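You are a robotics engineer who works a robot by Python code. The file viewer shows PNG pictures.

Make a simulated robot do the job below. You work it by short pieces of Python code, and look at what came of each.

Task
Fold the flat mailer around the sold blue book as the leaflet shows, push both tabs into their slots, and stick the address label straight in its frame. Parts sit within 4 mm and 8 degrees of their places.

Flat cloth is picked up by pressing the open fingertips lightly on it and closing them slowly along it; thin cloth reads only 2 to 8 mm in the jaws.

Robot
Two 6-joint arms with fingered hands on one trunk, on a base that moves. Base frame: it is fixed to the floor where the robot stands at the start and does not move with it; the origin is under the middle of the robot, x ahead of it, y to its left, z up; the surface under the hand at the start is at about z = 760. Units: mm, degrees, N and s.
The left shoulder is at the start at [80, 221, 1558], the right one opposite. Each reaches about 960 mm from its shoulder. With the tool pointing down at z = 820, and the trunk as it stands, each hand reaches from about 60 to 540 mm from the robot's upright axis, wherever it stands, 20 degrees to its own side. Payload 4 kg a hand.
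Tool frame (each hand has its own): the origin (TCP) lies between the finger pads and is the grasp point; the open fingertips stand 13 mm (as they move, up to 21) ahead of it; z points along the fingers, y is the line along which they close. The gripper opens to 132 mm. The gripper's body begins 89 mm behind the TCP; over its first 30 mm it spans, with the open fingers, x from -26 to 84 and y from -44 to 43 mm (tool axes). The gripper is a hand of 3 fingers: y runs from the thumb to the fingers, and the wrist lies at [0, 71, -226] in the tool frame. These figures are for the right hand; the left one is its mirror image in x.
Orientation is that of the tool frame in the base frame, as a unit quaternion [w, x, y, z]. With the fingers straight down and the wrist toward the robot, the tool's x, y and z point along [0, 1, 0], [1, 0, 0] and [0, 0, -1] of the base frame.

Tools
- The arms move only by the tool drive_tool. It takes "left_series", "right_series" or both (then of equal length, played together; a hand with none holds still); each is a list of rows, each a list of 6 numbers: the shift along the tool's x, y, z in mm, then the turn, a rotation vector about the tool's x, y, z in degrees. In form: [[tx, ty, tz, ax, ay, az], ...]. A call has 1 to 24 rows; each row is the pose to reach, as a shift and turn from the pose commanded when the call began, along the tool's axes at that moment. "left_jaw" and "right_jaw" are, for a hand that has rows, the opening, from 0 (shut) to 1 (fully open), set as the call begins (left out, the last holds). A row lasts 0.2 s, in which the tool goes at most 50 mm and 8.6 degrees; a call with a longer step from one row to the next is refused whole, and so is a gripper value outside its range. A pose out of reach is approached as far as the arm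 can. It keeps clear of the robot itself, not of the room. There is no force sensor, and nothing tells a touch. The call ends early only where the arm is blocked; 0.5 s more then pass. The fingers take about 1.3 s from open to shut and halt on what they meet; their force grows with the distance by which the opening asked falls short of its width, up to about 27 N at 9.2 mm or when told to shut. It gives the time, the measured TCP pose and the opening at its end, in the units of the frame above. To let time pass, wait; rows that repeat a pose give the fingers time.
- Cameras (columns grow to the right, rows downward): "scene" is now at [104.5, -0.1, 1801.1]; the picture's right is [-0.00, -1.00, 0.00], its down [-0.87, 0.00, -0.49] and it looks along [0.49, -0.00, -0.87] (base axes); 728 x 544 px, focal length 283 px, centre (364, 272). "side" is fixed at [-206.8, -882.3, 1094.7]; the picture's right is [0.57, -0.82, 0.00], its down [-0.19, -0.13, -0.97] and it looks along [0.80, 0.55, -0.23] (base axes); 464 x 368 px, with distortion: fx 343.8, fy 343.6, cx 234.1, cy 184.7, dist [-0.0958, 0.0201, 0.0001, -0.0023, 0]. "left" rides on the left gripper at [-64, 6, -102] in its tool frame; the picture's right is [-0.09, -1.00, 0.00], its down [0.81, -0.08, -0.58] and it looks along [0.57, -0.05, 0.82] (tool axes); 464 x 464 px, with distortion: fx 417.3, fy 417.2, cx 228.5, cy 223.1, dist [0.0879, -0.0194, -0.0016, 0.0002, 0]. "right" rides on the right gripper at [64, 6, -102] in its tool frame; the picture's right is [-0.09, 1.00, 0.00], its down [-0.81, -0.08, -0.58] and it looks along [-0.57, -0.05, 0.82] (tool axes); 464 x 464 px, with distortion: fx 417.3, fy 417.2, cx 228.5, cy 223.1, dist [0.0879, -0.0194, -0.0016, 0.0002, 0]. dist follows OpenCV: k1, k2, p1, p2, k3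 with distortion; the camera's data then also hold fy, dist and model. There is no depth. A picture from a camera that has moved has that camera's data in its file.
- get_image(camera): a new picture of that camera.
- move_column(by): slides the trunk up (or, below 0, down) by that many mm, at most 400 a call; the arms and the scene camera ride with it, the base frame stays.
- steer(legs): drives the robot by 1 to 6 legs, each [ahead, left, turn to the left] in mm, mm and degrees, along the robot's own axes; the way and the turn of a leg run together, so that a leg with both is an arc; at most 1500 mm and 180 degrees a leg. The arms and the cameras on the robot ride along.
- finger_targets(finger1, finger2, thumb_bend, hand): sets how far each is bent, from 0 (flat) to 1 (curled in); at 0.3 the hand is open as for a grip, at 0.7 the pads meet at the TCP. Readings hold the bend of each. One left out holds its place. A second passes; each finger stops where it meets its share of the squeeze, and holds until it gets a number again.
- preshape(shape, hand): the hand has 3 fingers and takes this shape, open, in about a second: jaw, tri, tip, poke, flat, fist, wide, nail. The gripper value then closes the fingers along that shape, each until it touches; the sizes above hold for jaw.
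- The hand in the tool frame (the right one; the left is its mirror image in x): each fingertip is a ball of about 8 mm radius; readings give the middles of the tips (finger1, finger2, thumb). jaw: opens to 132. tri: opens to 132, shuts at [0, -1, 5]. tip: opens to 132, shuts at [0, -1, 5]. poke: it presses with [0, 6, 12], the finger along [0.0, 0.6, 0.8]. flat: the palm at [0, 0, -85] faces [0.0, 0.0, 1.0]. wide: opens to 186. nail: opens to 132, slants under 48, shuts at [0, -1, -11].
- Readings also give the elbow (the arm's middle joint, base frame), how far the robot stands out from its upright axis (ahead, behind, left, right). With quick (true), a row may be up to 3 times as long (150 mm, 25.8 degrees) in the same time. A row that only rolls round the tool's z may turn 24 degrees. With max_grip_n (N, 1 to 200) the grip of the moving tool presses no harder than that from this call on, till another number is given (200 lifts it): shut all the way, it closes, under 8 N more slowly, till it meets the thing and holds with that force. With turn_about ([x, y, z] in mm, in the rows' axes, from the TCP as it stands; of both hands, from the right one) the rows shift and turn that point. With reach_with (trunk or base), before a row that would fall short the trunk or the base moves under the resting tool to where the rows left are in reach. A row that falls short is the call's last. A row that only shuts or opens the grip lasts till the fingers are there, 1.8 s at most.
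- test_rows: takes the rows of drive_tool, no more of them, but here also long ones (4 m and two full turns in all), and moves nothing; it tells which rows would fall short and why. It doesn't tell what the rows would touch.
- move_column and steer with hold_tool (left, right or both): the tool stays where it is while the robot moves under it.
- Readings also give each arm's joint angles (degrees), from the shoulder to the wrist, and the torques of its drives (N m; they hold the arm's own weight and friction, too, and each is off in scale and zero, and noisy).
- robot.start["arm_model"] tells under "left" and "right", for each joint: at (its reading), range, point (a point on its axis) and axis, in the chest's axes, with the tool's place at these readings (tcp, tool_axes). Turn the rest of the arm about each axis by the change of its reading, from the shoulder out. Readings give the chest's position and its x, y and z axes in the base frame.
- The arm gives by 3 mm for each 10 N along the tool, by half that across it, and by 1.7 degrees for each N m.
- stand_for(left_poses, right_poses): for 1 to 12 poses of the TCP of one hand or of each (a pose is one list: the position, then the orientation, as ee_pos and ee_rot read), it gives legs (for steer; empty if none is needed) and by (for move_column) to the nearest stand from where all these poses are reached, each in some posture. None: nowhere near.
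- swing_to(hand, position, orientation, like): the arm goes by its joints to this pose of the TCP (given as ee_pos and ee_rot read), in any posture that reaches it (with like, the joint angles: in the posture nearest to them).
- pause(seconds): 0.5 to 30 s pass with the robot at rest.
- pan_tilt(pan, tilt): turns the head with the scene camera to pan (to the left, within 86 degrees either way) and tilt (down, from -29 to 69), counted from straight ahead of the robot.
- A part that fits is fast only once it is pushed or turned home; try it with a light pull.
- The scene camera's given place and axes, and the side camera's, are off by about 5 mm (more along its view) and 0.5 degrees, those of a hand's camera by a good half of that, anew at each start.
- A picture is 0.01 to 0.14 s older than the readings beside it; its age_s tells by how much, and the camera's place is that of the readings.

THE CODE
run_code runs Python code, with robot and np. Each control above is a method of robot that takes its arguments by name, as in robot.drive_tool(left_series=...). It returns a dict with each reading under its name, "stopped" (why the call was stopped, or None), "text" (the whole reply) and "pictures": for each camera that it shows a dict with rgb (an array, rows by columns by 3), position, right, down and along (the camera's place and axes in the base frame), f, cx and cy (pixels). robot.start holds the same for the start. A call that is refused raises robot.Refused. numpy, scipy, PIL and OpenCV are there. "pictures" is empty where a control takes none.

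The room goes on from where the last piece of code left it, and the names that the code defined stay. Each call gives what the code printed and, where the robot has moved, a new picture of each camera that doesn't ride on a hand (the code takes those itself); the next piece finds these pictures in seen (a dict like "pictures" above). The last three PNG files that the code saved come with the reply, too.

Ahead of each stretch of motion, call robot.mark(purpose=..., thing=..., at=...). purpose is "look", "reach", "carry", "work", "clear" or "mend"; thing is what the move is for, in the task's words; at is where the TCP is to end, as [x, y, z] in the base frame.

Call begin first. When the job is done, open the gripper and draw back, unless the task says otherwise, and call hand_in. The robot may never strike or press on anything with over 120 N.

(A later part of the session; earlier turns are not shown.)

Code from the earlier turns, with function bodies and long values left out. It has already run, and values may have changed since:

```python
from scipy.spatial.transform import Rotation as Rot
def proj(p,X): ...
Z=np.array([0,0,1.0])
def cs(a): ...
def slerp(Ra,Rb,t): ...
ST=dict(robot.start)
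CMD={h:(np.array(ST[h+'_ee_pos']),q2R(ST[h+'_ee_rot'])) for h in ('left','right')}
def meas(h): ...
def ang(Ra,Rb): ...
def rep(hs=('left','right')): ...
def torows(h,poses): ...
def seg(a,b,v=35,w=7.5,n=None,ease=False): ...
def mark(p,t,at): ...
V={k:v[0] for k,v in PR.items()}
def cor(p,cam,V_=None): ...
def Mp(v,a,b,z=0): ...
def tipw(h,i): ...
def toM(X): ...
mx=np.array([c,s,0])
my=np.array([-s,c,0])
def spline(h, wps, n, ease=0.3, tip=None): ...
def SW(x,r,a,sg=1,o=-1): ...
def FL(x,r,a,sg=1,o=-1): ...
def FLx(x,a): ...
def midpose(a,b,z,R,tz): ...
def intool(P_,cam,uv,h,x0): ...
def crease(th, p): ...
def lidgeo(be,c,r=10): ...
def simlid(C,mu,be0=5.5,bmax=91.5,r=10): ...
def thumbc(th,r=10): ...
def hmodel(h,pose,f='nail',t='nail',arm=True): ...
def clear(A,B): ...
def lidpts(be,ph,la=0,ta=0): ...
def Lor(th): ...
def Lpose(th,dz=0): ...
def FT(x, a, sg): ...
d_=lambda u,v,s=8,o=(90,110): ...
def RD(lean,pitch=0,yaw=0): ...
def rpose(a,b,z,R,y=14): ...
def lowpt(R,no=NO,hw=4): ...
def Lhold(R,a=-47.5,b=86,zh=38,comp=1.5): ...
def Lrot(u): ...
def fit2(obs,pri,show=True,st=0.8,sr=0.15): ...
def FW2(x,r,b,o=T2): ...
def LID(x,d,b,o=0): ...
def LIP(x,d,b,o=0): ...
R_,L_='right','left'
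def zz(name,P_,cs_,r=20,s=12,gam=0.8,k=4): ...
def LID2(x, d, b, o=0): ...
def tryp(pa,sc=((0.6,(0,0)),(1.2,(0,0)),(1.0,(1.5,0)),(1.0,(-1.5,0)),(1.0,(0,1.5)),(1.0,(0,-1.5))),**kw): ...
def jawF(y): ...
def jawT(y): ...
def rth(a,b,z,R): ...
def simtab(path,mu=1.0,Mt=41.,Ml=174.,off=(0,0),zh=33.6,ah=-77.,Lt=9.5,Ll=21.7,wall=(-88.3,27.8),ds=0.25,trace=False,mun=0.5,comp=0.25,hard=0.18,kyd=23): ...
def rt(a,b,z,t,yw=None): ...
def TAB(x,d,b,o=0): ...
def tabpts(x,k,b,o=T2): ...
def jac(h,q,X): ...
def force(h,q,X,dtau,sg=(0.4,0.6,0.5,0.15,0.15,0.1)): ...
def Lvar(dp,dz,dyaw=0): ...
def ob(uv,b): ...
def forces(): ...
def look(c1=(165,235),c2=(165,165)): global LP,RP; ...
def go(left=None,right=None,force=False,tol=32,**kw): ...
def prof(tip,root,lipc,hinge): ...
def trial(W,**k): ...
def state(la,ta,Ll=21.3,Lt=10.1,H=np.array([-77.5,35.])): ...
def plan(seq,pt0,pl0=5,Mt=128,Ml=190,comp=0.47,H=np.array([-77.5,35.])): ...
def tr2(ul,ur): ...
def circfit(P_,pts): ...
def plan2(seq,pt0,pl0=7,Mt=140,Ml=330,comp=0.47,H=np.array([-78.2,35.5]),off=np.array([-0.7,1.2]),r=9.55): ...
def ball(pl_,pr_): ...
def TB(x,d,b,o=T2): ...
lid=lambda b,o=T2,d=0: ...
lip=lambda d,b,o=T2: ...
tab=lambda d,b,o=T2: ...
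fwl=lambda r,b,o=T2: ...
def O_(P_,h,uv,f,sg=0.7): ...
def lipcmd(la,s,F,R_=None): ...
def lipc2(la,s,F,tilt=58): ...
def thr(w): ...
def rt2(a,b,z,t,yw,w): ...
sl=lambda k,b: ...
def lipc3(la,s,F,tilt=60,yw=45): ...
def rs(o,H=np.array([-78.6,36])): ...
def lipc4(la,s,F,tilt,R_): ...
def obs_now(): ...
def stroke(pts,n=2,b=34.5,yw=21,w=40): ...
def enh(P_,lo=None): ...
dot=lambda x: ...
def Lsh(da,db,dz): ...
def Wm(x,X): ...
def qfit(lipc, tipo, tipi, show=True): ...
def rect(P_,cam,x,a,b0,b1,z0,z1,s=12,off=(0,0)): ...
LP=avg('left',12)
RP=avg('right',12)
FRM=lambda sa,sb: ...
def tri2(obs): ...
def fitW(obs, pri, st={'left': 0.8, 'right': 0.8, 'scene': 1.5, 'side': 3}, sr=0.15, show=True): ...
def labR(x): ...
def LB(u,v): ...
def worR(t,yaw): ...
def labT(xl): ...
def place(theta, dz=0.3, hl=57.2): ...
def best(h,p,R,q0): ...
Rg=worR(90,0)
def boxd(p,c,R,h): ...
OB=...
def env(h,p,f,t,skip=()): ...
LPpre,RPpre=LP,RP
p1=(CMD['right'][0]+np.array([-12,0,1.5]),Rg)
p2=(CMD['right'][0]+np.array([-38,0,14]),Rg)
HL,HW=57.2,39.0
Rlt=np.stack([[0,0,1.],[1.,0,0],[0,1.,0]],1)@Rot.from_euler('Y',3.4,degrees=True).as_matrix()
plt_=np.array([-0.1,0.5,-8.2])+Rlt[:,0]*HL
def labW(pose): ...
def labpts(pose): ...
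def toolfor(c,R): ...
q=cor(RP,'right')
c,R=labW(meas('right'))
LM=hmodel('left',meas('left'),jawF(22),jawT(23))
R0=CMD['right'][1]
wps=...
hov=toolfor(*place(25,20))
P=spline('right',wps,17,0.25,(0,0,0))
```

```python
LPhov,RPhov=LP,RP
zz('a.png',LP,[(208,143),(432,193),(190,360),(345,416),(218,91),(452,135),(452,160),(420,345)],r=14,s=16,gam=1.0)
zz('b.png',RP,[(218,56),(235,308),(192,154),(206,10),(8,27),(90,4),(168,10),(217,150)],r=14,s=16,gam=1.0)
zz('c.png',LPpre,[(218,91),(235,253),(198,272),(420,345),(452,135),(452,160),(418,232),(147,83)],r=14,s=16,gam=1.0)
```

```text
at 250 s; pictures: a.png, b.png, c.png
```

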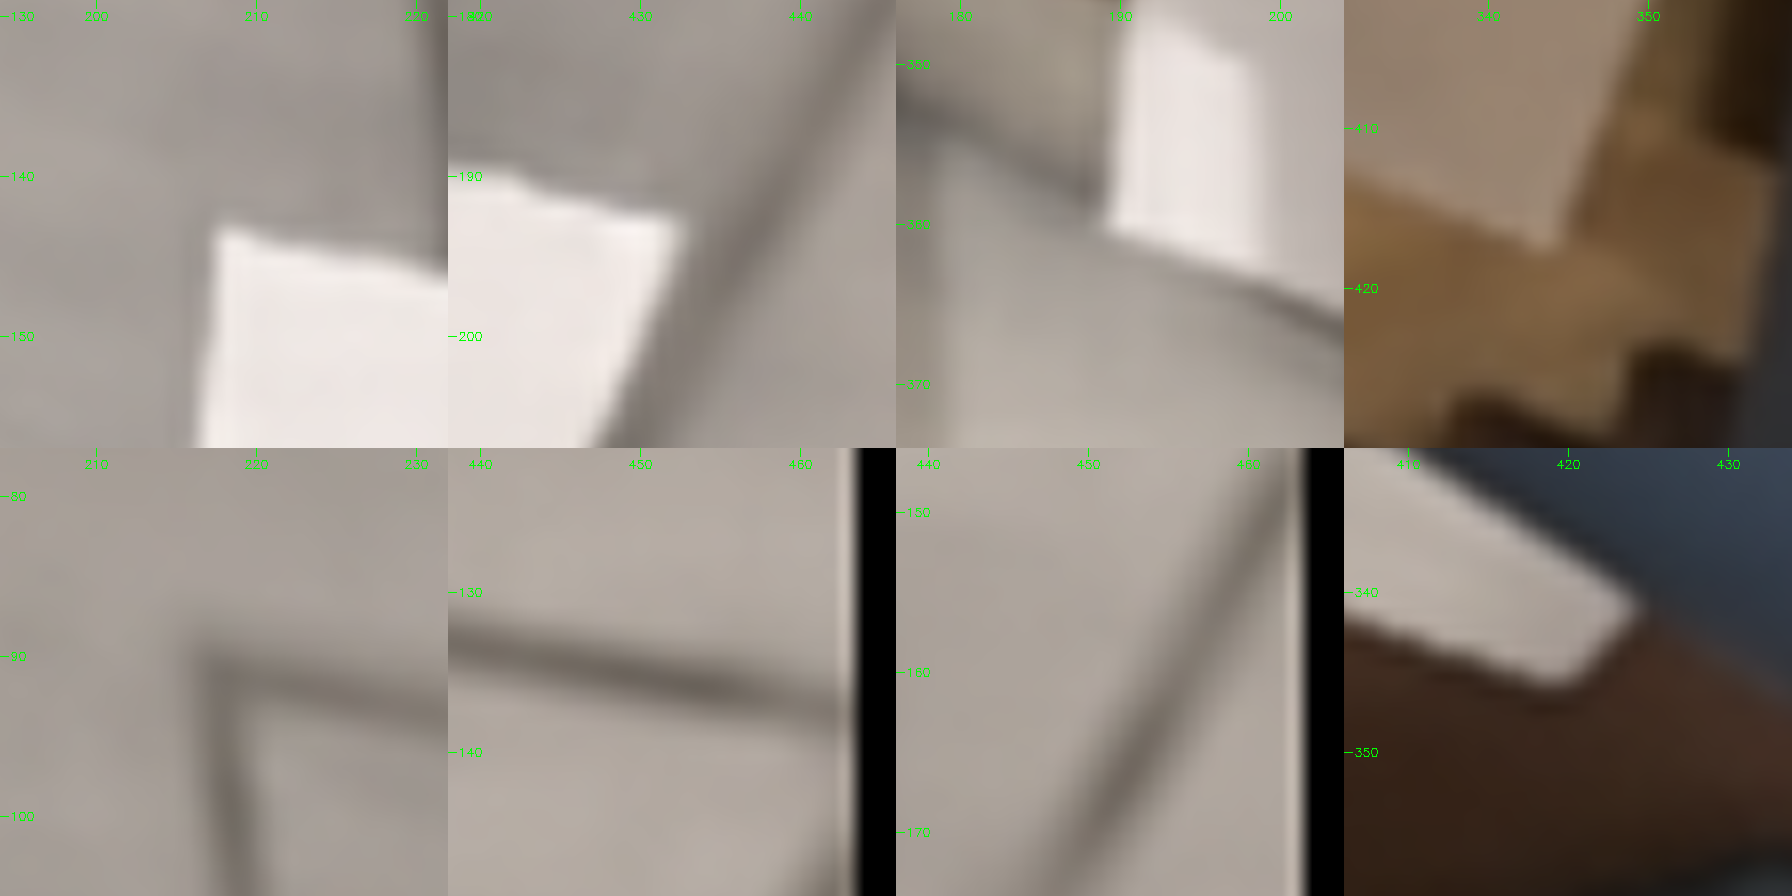

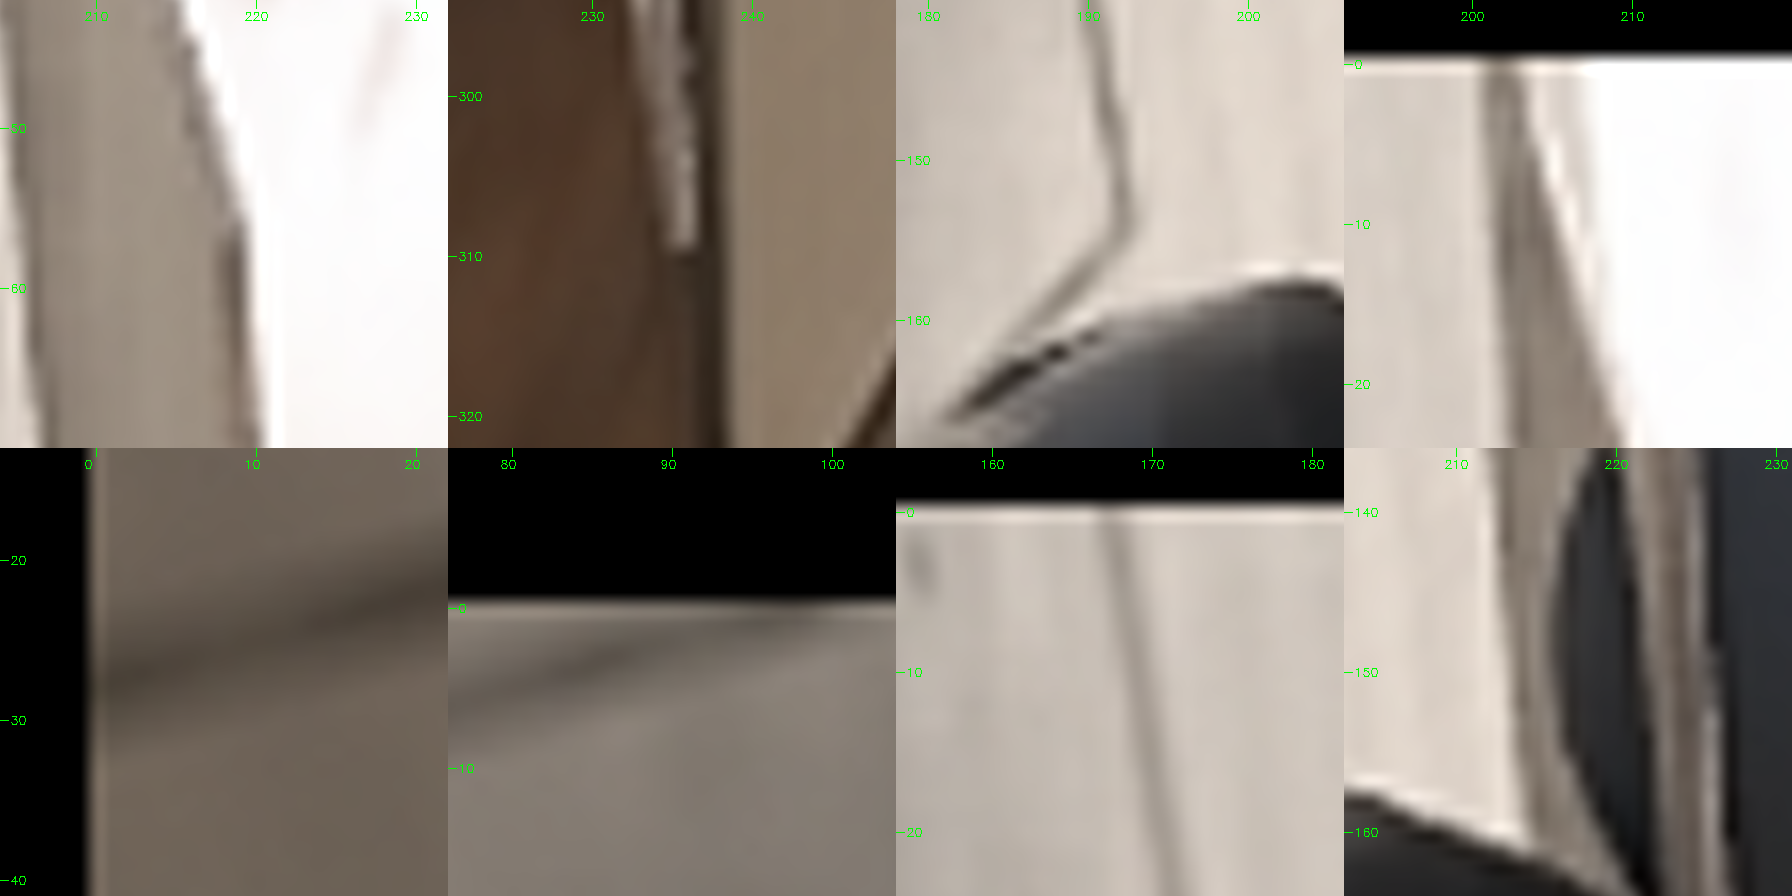

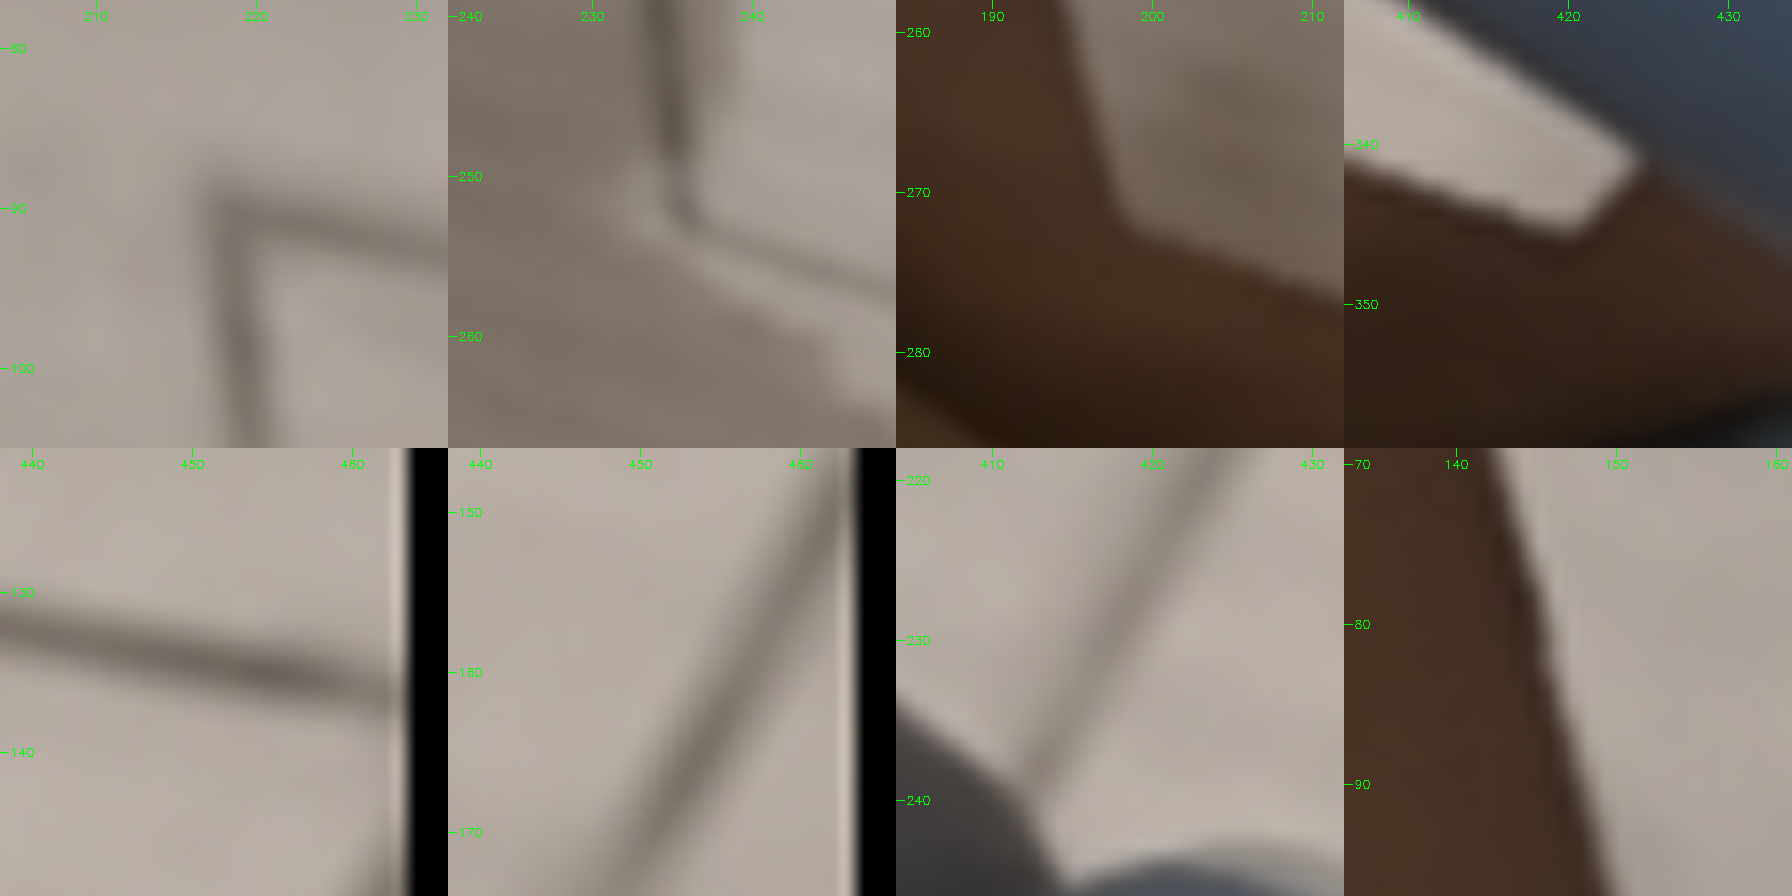

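```python
def FP(u,v,ha=None,hb=None):
    def f(x):
        c,s=cs(x['fy']);a=u*(x['fa'] if ha is None else ha);b=v*(x['fb'] if hb is None else hb)
        return Mp(V,x['ua']+a*c-b*s,x['ub']+a*s+b*c,x['uz']-a*np.radians(x['fp']))
    return f
def LN(f,g): return lambda x:(f(x),g(x))
def labRM(x): return np.stack([my,-mx,Z],1)@Rot.from_euler('ZXY',[x['yaw'],x['rol'],x['pit']],degrees=True).as_matrix()
def LBM(u,v): # u=1: far edge (at the frame's left end), v=1: robot side; param point is the far edge's middle
    return lambda x:Mp(V,x['ea'],x['eb'],x['ez'])+labRM(x)@np.array([(u-1)*x['hl'],v*x['hw'],0])
sh=np.array([-0.35,0.35])  # LPpre -> LP drift
frameobs=lambda LP,s:[O_(LP,L_,np.array((218,90.7))+s,FP(-1,1),0.4),O_(LP,L_,np.array((235.6,253))+s,FP(-1,-1),0.4),O_(LP,L_,np.array((198.5,272.4))+s,FP(-1,-1,74.4,105.5),0.7),O_(LP,L_,np.array((420.7,346))+s,FP(1,-1,74.4,105.5),0.8),
 O_(LP,L_,np.array([(440,132.4),(460,136.2)])+s,LN(FP(-1,1),FP(1,1)),0.4),O_(LP,L_,np.array([(460.5,153),(450.7,170),(422.2,222),(413.5,237)])+s,LN(FP(1,1),FP(1,-1)),0.4)]
obsH=frameobs(LP,sh)+[O_(LP,L_,(207.4,142.7),LBM(1,1),0.4),O_(LP,L_,(432.9,193),LBM(1,-1),0.4),O_(LP,L_,(189.1,360.4),LBM(-1,1),0.5),O_(LP,L_,(344.2,417.8),LBM(-1,-1),0.5),
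 O_(RP,R_,(219.3,56),LBM(-1,1),0.6),O_(RP,R_,(236.5,309.8),LBM(-1,-1),0.6),O_(RP,R_,[(203,2),(209.3,22)],LN(LBM(-1,1),LBM(1,1)),0.6),O_(RP,R_,[(201,5),(205.5,60),(213.3,150)],LN(LBM(1,-1),LBM(1,1)),1.5),
 O_(RP,R_,(192.4,154.6),FP(1,1),0.5),O_(RP,R_,[(167.6,1),(171.3,22)],LN(FP(-1,1),FP(1,1)),0.5),O_(RP,R_,[(2,27.7),(20,22),(80,5)],LN(FP(-1,1),FP(-1,-1)),0.7)]
PH=dict(ua=(-2.9,2),ub=(0,2),uz=(37,0.4),fy=(0,1),fp=(0,0.3),fa=(42.3,1),fb=(59.9,0.5),ea=(-2.9,5),eb=(57,5),ez=(57,8),yaw=(0,5),rol=(0,5),pit=(25,8),hl=(57.3,0.6),hw=(39,0.4))
xh=fitW(obsH,PH)
```

```text
ua=-2.1(0.6) ub=0.7(0.7) uz=36.8(0.4) fy=0.1(0.1) fp=-0.1(0.2) fa=42.9(0.1) fb=59.7(0.3) ea=-3.1(0.6) eb=52.8(0.6) ez=55.7(0.4) yaw=-1.1(0.1) rol=1.5(0.2) pit=26.3(0.2) hl=57.2(0.2) hw=38.4(0.1) 
 res [0.5, 0.6, 0.7, 2.9, 0.4, 0.7, 0.4, 0.4, 0.6, 0.6, 0.3, 0.3, 0.4, 0.1, 0.3, 0.4, 0.6] 
 cam [-0.2, -0.3, -0.1, 0.0, 0.0, 0.0, 0.1, 0.3, 0.9, 0.0, -0.1, -0.0]
at 250 s; pictures: none, as the robot has not moved
```

```python
def setgrip(x):
    global Rlt,plt_,HL,HW
    HL,HW=x['hl'],x['hw'];R=labRM(x);c=Mp(V,x['ea'],x['eb'],x['ez'])-R[:,0]*HL;p,Rt=meas('right')
    Rlt=Rt.T@R;plt_=Rt.T@(c-p)
def target(x,theta,dz):
    y=dict(ea=x['ua'],eb=x['ub']+HL,ez=x['uz']+dz,yaw=x['fy'],rol=0,pit=theta);R=labRM(y)
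    return toolfor(Mp(V,y['ea'],y['eb'],y['ez'])-R[:,0]*HL,R)
setgrip(xh);print(plt_,Rlt)
t1=target(xh,24.5,2.5)
print(env('right',t1,jawF(8),jawT(7)),env('right',target(xh,24.5,0),jawF(8),jawT(7)),env('right',target(xh,24.5,0),jawF(14),jawT(14)))
tl=np.array(ST['left_fingertips'][2])
def Lth(a,b,z): R=CMD['left'][1];return (Mp(V,a,b,z)-R@tl,R)
l1=Lth(0,51,63)
mark('carry','address label',t1[0])
go(right=seg(CMD['right'],t1,n=4,ease=True),left=seg(CMD['left'],l1,n=4,ease=True))
rep();print([toM(tipw('left',i)) for i in range(3)])
look((250,170),(200,130))
```

```text
[-0.3 -4.  45.7] [[-0.   1.  -0. ]
 [-0.1  0.   1. ]
 [ 1.   0.   0.1]]
(np.float64(6.9), 'mailer', 't.0') (np.float64(4.4), 'mailer', 't.0') (np.float64(1.5), 'mailer', 't.0')
left t 251.0 p [551.7  37.5 824.3] err [-1.1 -0.7  0.9] ang 0.0 w 27.6 q [ -13.9    1.4  103.2    9.7  -77.6 -148.3] 
   tau [1.4 9.6 6.7 0.3 0.6 0.5] bend [0.67, 0.66, 0.48] tips [[-12.1, 21.5, -11.1], [11.6, 22.6, -10.9], [0.5, -23.2, -11.9]]
right t 251.0 p [599.8 -39.7 845.6] err [ 0.9 -0.3  0.6] ang 0.3 w 0.2 q [   0.2   15.6   75.9   29.8  -98.3 -104.4] 
   tau [ 0.3 13.9  7.1  0.6 -0.1  0.1] bend [0.71, 0.71, 0.71] tips [[11.9, 7.2, 3.7], [-11.2, 5.2, 4.3], [0.6, -6.6, 2.7]]
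[array([-42.7,  69.1,  73.6]), array([-44.3,  47.3,  82.6]), array([-1.2, 50.6, 63.9])]
at 251 s; pictures: scene, side, a.png, b.png
```

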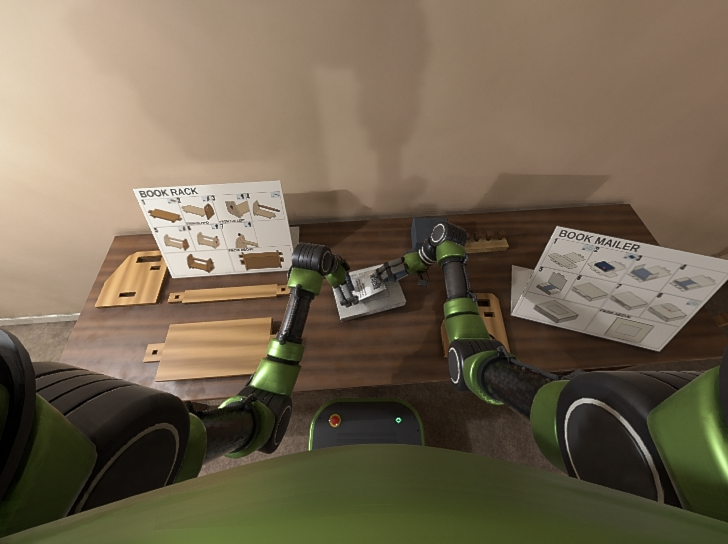

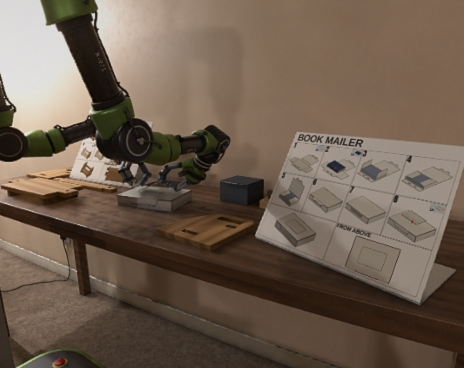

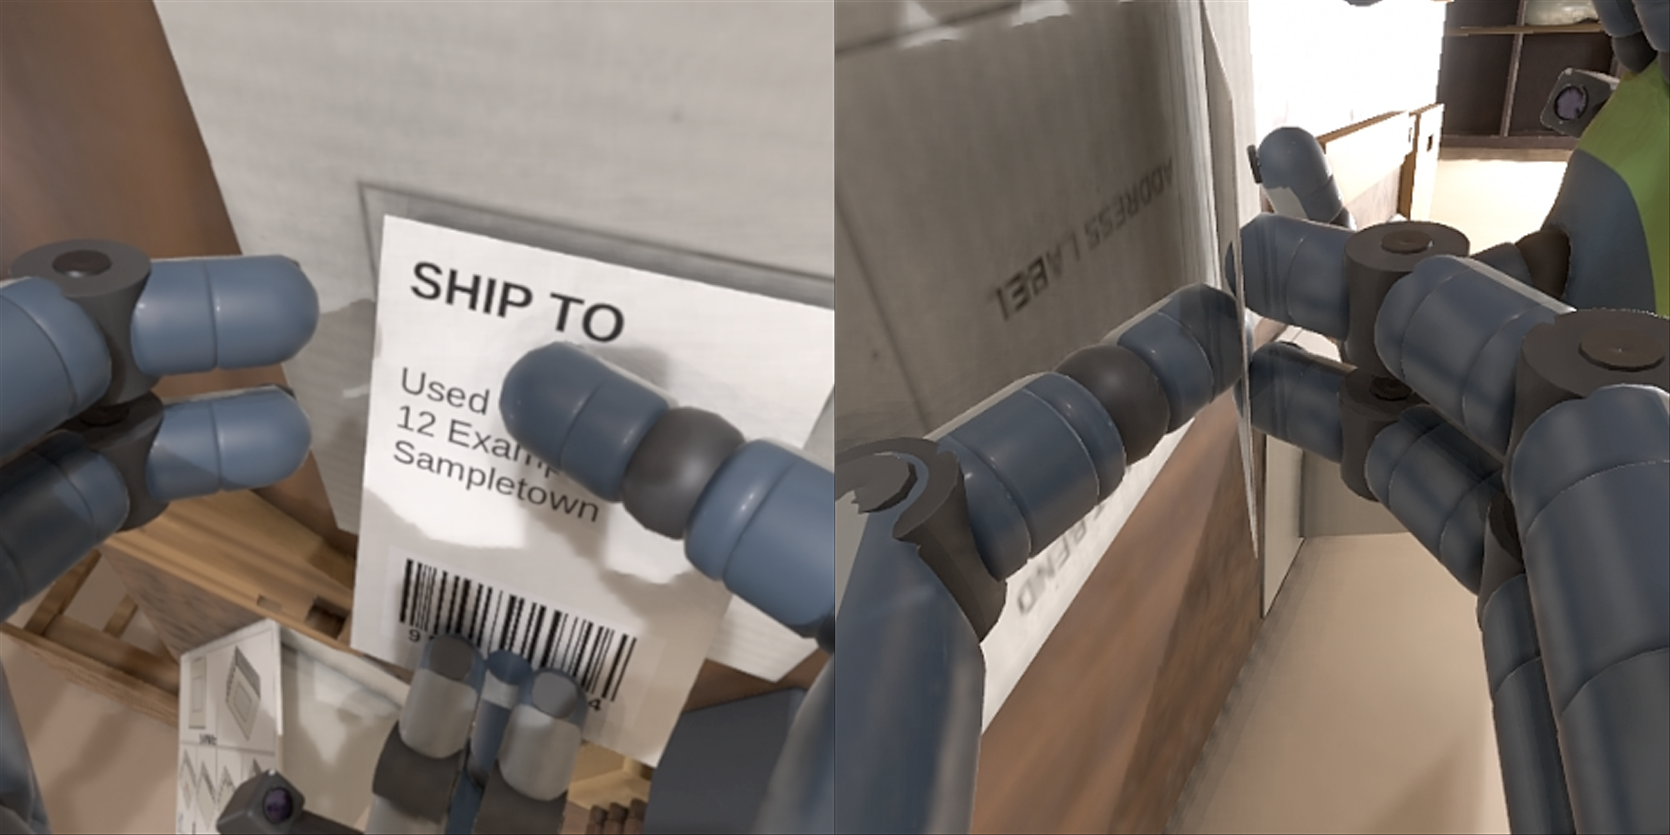

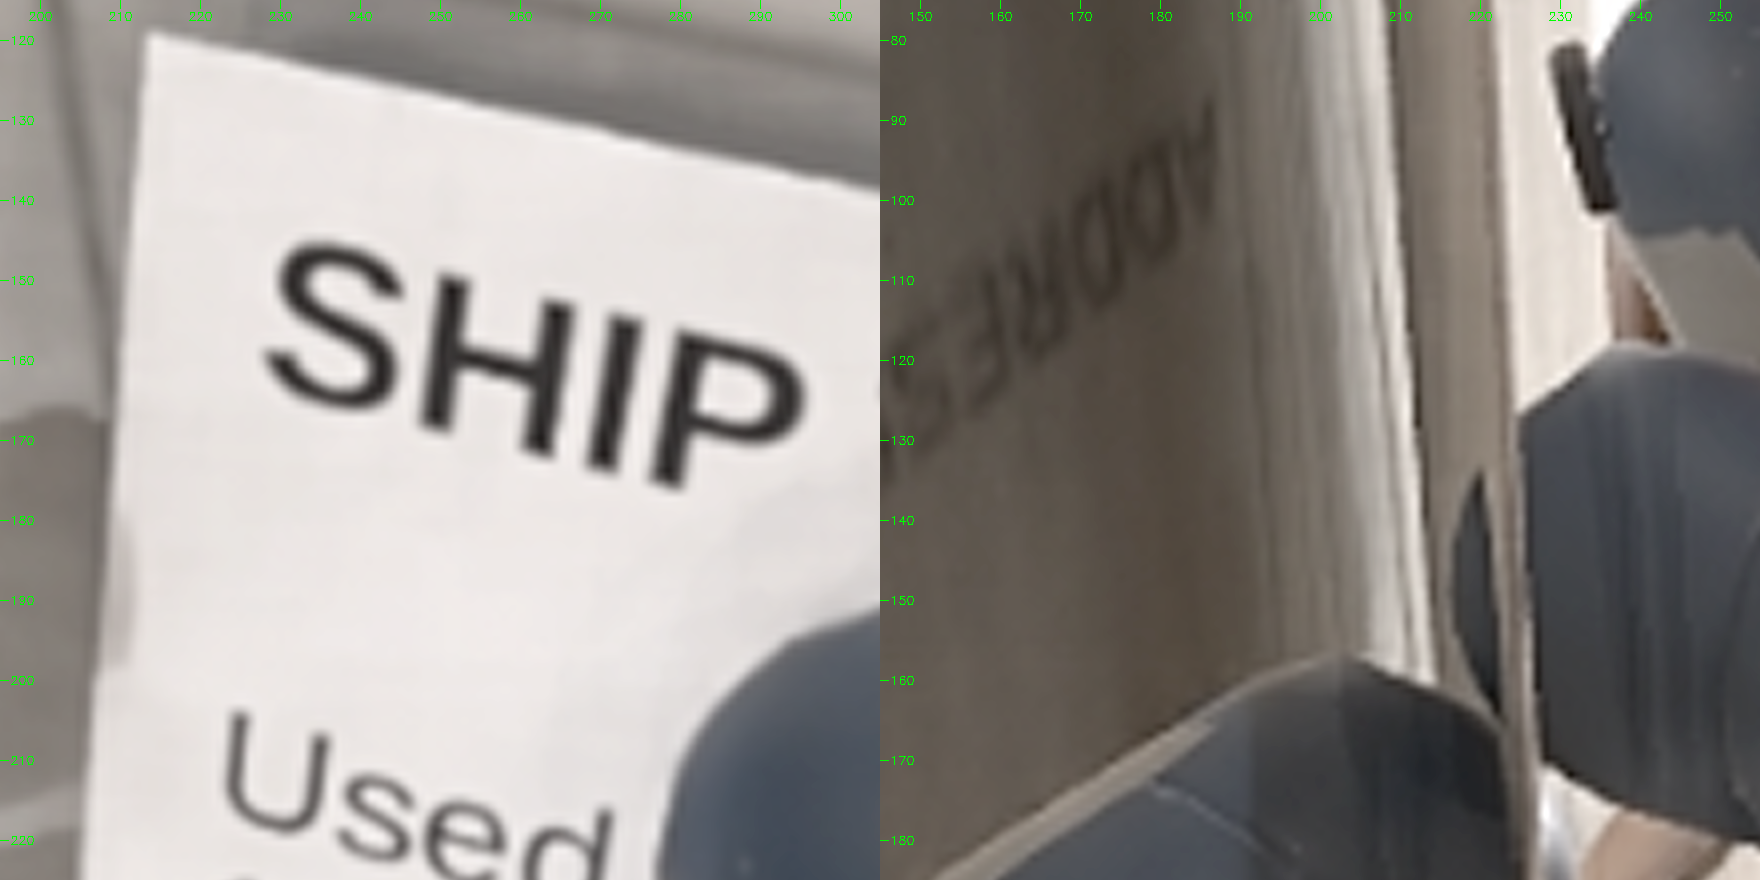

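```python
LPlow,RPlow=LP,RP
zz('a.png',LP,[(207,111),(452,161),(195,360),(364,427),(434,377),(206,150),(452,240),(330,138)],r=14,s=16,gam=1.0)
zz('b.png',RP,[(218,56),(235,308),(206,10),(8,27),(8,115),(45,190),(213,150),(200,60)],r=14,s=16,gam=0.8)
```

```text
at 251 s; pictures: a.png, b.png
```

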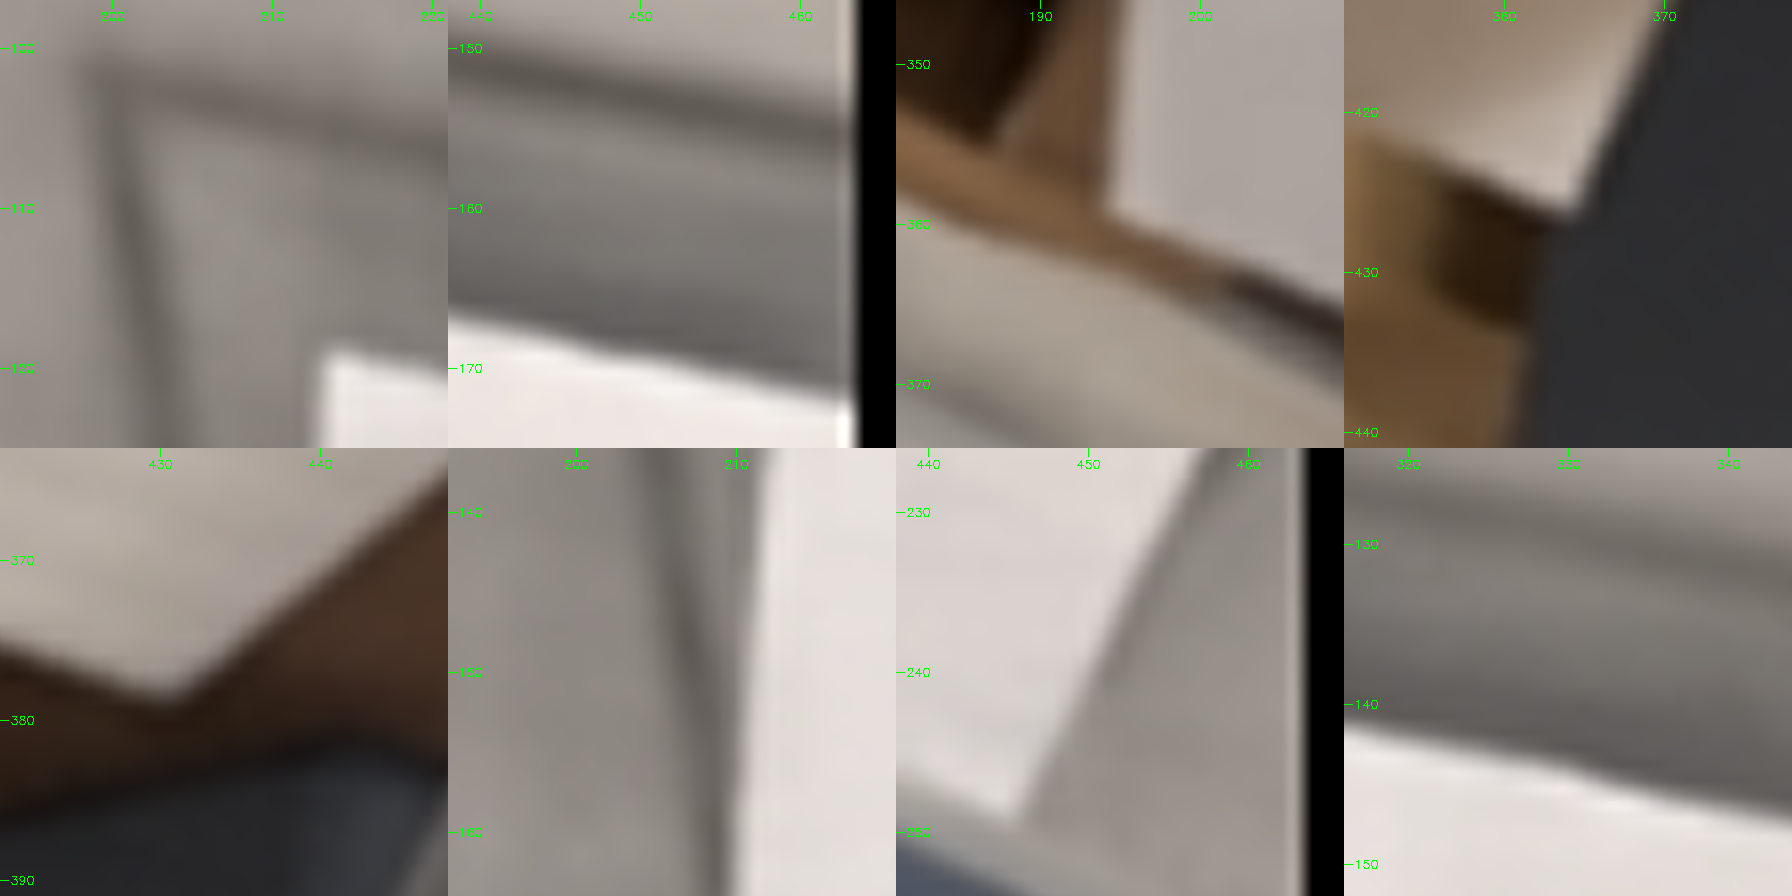

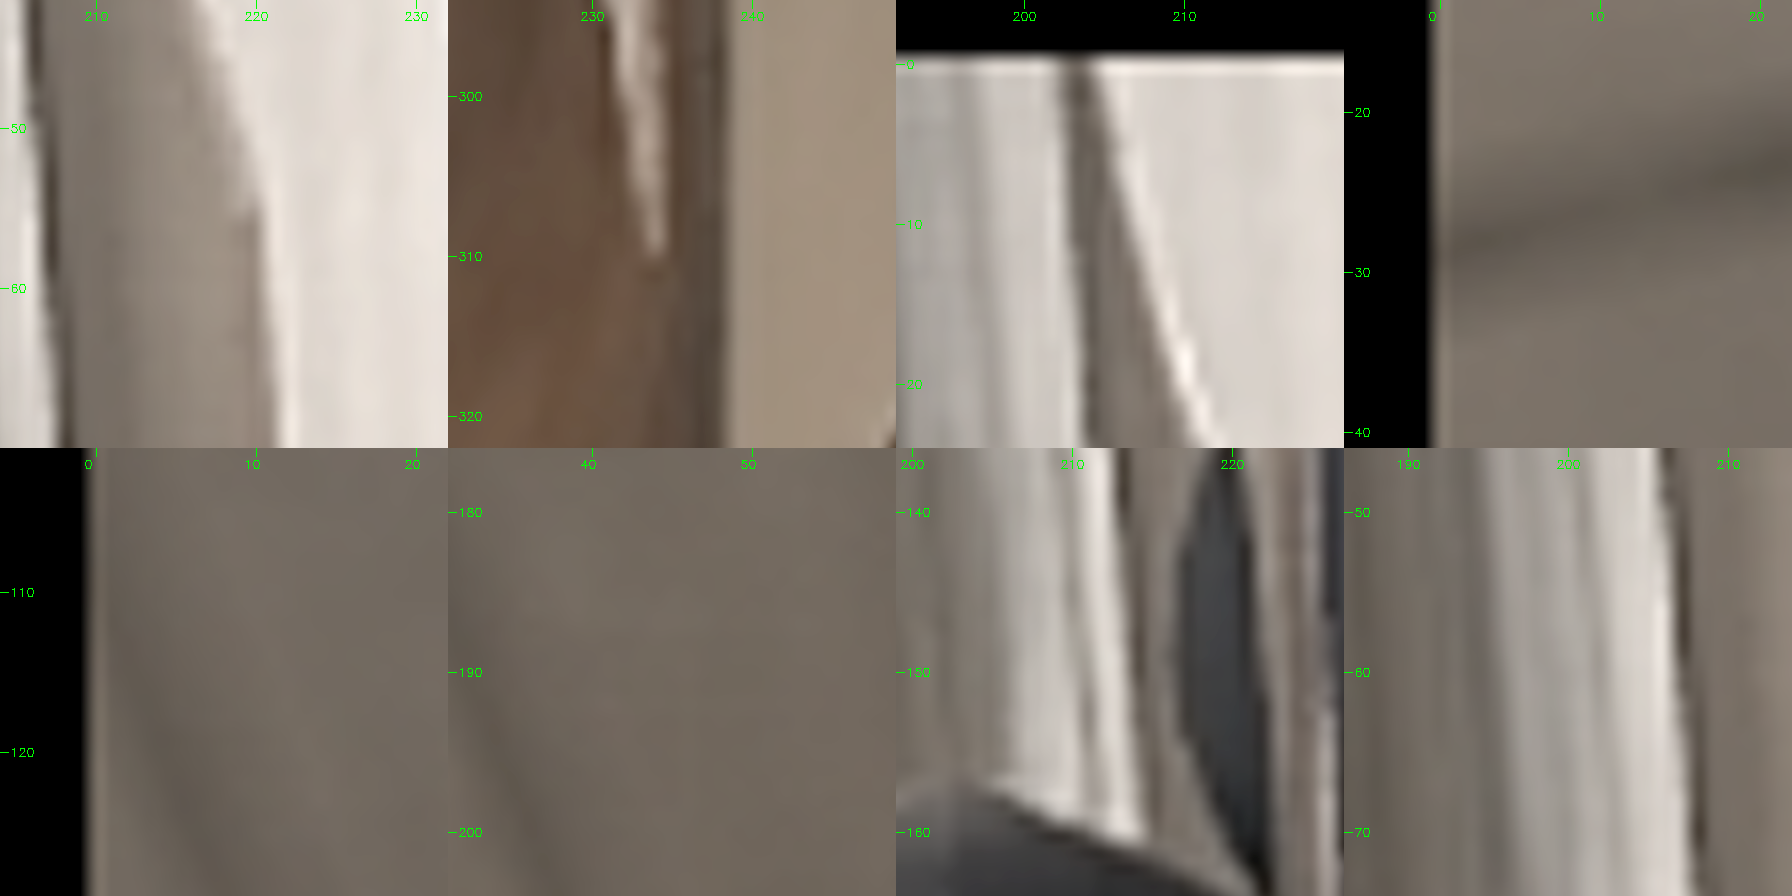

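```python
obsH=[O_(LP,L_,(199.3,102),FP(-1,1),0.4),O_(LP,L_,[(220,106.6),(330,129.2),(440,151.3),(461,155.3)],LN(FP(-1,1),FP(1,1)),0.5),O_(LP,L_,[(203.3,122),(207.7,152)],LN(FP(-1,1),FP(-1,-1)),0.5),O_(LP,L_,(431,379.3),FP(1,-1,74.4,105.5),1.5),
 O_(LP,L_,(213.3,118.8),LBM(1,1),0.4),O_(LP,L_,[(330,144.2),(440,167.2),(460,171.6)],LN(LBM(1,1),LBM(1,-1)),0.4),O_(LP,L_,[(456.7,227),(446,248)],LN(LBM(1,-1),LBM(-1,-1)),0.5),O_(LP,L_,(194.2,359.2),LBM(-1,1),0.5),O_(LP,L_,(364.3,426.6),LBM(-1,-1),0.5),
 O_(RP,R_,(220.3,55.3),LBM(-1,1),0.6),O_(RP,R_,(234.5,310),LBM(-1,-1),0.6),O_(RP,R_,[(204.6,2),(210.7,22)],LN(LBM(-1,1),LBM(1,1)),0.6),O_(RP,R_,[(202.3,3),(206.8,58),(213.6,150)],LN(LBM(1,-1),LBM(1,1)),1.0),
 O_(RP,R_,[(195.7,3),(202,58),(210.6,150)],LN(FP(-1,1),FP(1,1)),0.7),O_(RP,R_,[(2,28.3),(20,23.3)],LN(FP(-1,1),FP(-1,-1)),0.7),O_(RP,R_,[(4,119),(37,200)],LN(FP(-1,-1),FP(1,-1)),1.5)]
PH2=dict(PH,ua=(-2.1,1),ub=(0.7,1),uz=(36.8,0.4),fy=(0.1,0.3),fa=(42.9,0.2),fb=(59.7,0.3),hl=(57.2,0.2),hw=(38.4,0.15),ez=(40,4))
xh2=fitW(obsH,PH2)
print('far edge off target: a %.1f b %.1f z %.1f'%(xh2['ea']-xh2['ua'],xh2['eb']-xh2['ub']-xh2['hl'],xh2['ez']-xh2['uz']))
```

```text
ua=-2.1(0.6) ub=0.8(0.5) uz=36.7(0.4) fy=0.2(0.2) fp=-0.3(0.2) fa=43.0(0.2) fb=59.7(0.2) ea=-0.8(0.6) eb=58.1(0.6) ez=40.2(0.4) yaw=-0.7(0.2) rol=0.5(0.2) pit=24.3(0.2) hl=57.1(0.2) hw=38.2(0.1) 
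 res [0.9, 0.5, 0.9, 1.4, 0.4, 0.5, 0.5, 0.4, 0.4, 0.5, 0.5, 0.2, 0.3, 0.6, 0.2, 0.1] 
 cam [0.6, 0.5, -0.3, 0.1, -0.0, 0.1, -0.6, -0.6, 0.6, 0.0, -0.1, 0.0]
far edge off target: a 1.3 b 0.2 z 3.4
at 251 s; pictures: none, as the robot has not moved
```

```python
setgrip(xh2)
err=meas('right')[0]-CMD['right'][0];dR=meas('right')[1]@CMD['right'][1].T
t2=target(xh2,24.3,-0.3);t2=(t2[0]-err,dR.T@t2[1])
print(toM(t2[0])-toM(CMD['right'][0]),env('right',t2,jawF(8),jawT(7)))
l2=Lth(0,49.5,51.3)
mark('carry','address label',t2[0])
go(right=seg(CMD['right'],t2,n=2)+[t2,t2],left=seg(CMD['left'],l2,n=4))
rep();print([toM(tipw('left',i)) for i in range(3)]);forces()
look((250,170),(200,100))
```

```text
[-0.2 -0.2 -3.7] (np.float64(3.1), 'mailer', 't.0')
left t 252.2 p [553.2  36.  812.9] err [ 0.  -0.7  1.2] ang 0.0 w 27.6 q [ -14.     1.4  101.2    9.7  -75.6 -148.5] 
   tau [ 1.9 10.4  6.6  0.4  0.6  0.3] bend [0.67, 0.66, 0.48] tips [[-12.1, 21.5, -11.1], [11.6, 22.6, -10.9], [0.5, -23.2, -11.9]]
right t 252.2 p [599.5 -40.2 840. ] err [ 0.7 -0.5 -1.2] ang 0.4 w 0.2 q [   0.2   15.8   74.6   30.1  -97.4 -105.9] 
   tau [-0.1 13.9  7.1  0.6 -0.3  0.1] bend [0.71, 0.71, 0.71] tips [[11.9, 7.2, 3.7], [-11.2, 5.2, 4.3], [0.6, -6.6, 2.7]]
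[array([-41.7,  67.3,  62.2]), array([-43.3,  45.4,  71.2]), array([-0.2, 48.8, 52.5])]
force on the hand (a,b,z) [-0.9  1.5 -6.7] resid [-1.2  4.6 -2.5 -0.4 -0.3 -0.1]
force on the hand (a,b,z) [-0.8  0.5 -2.2] resid [-0.4  4.1 -2.3 -0.1 -0.4 -0.1]
at 252 s; pictures: scene, side, a.png, b.png
```

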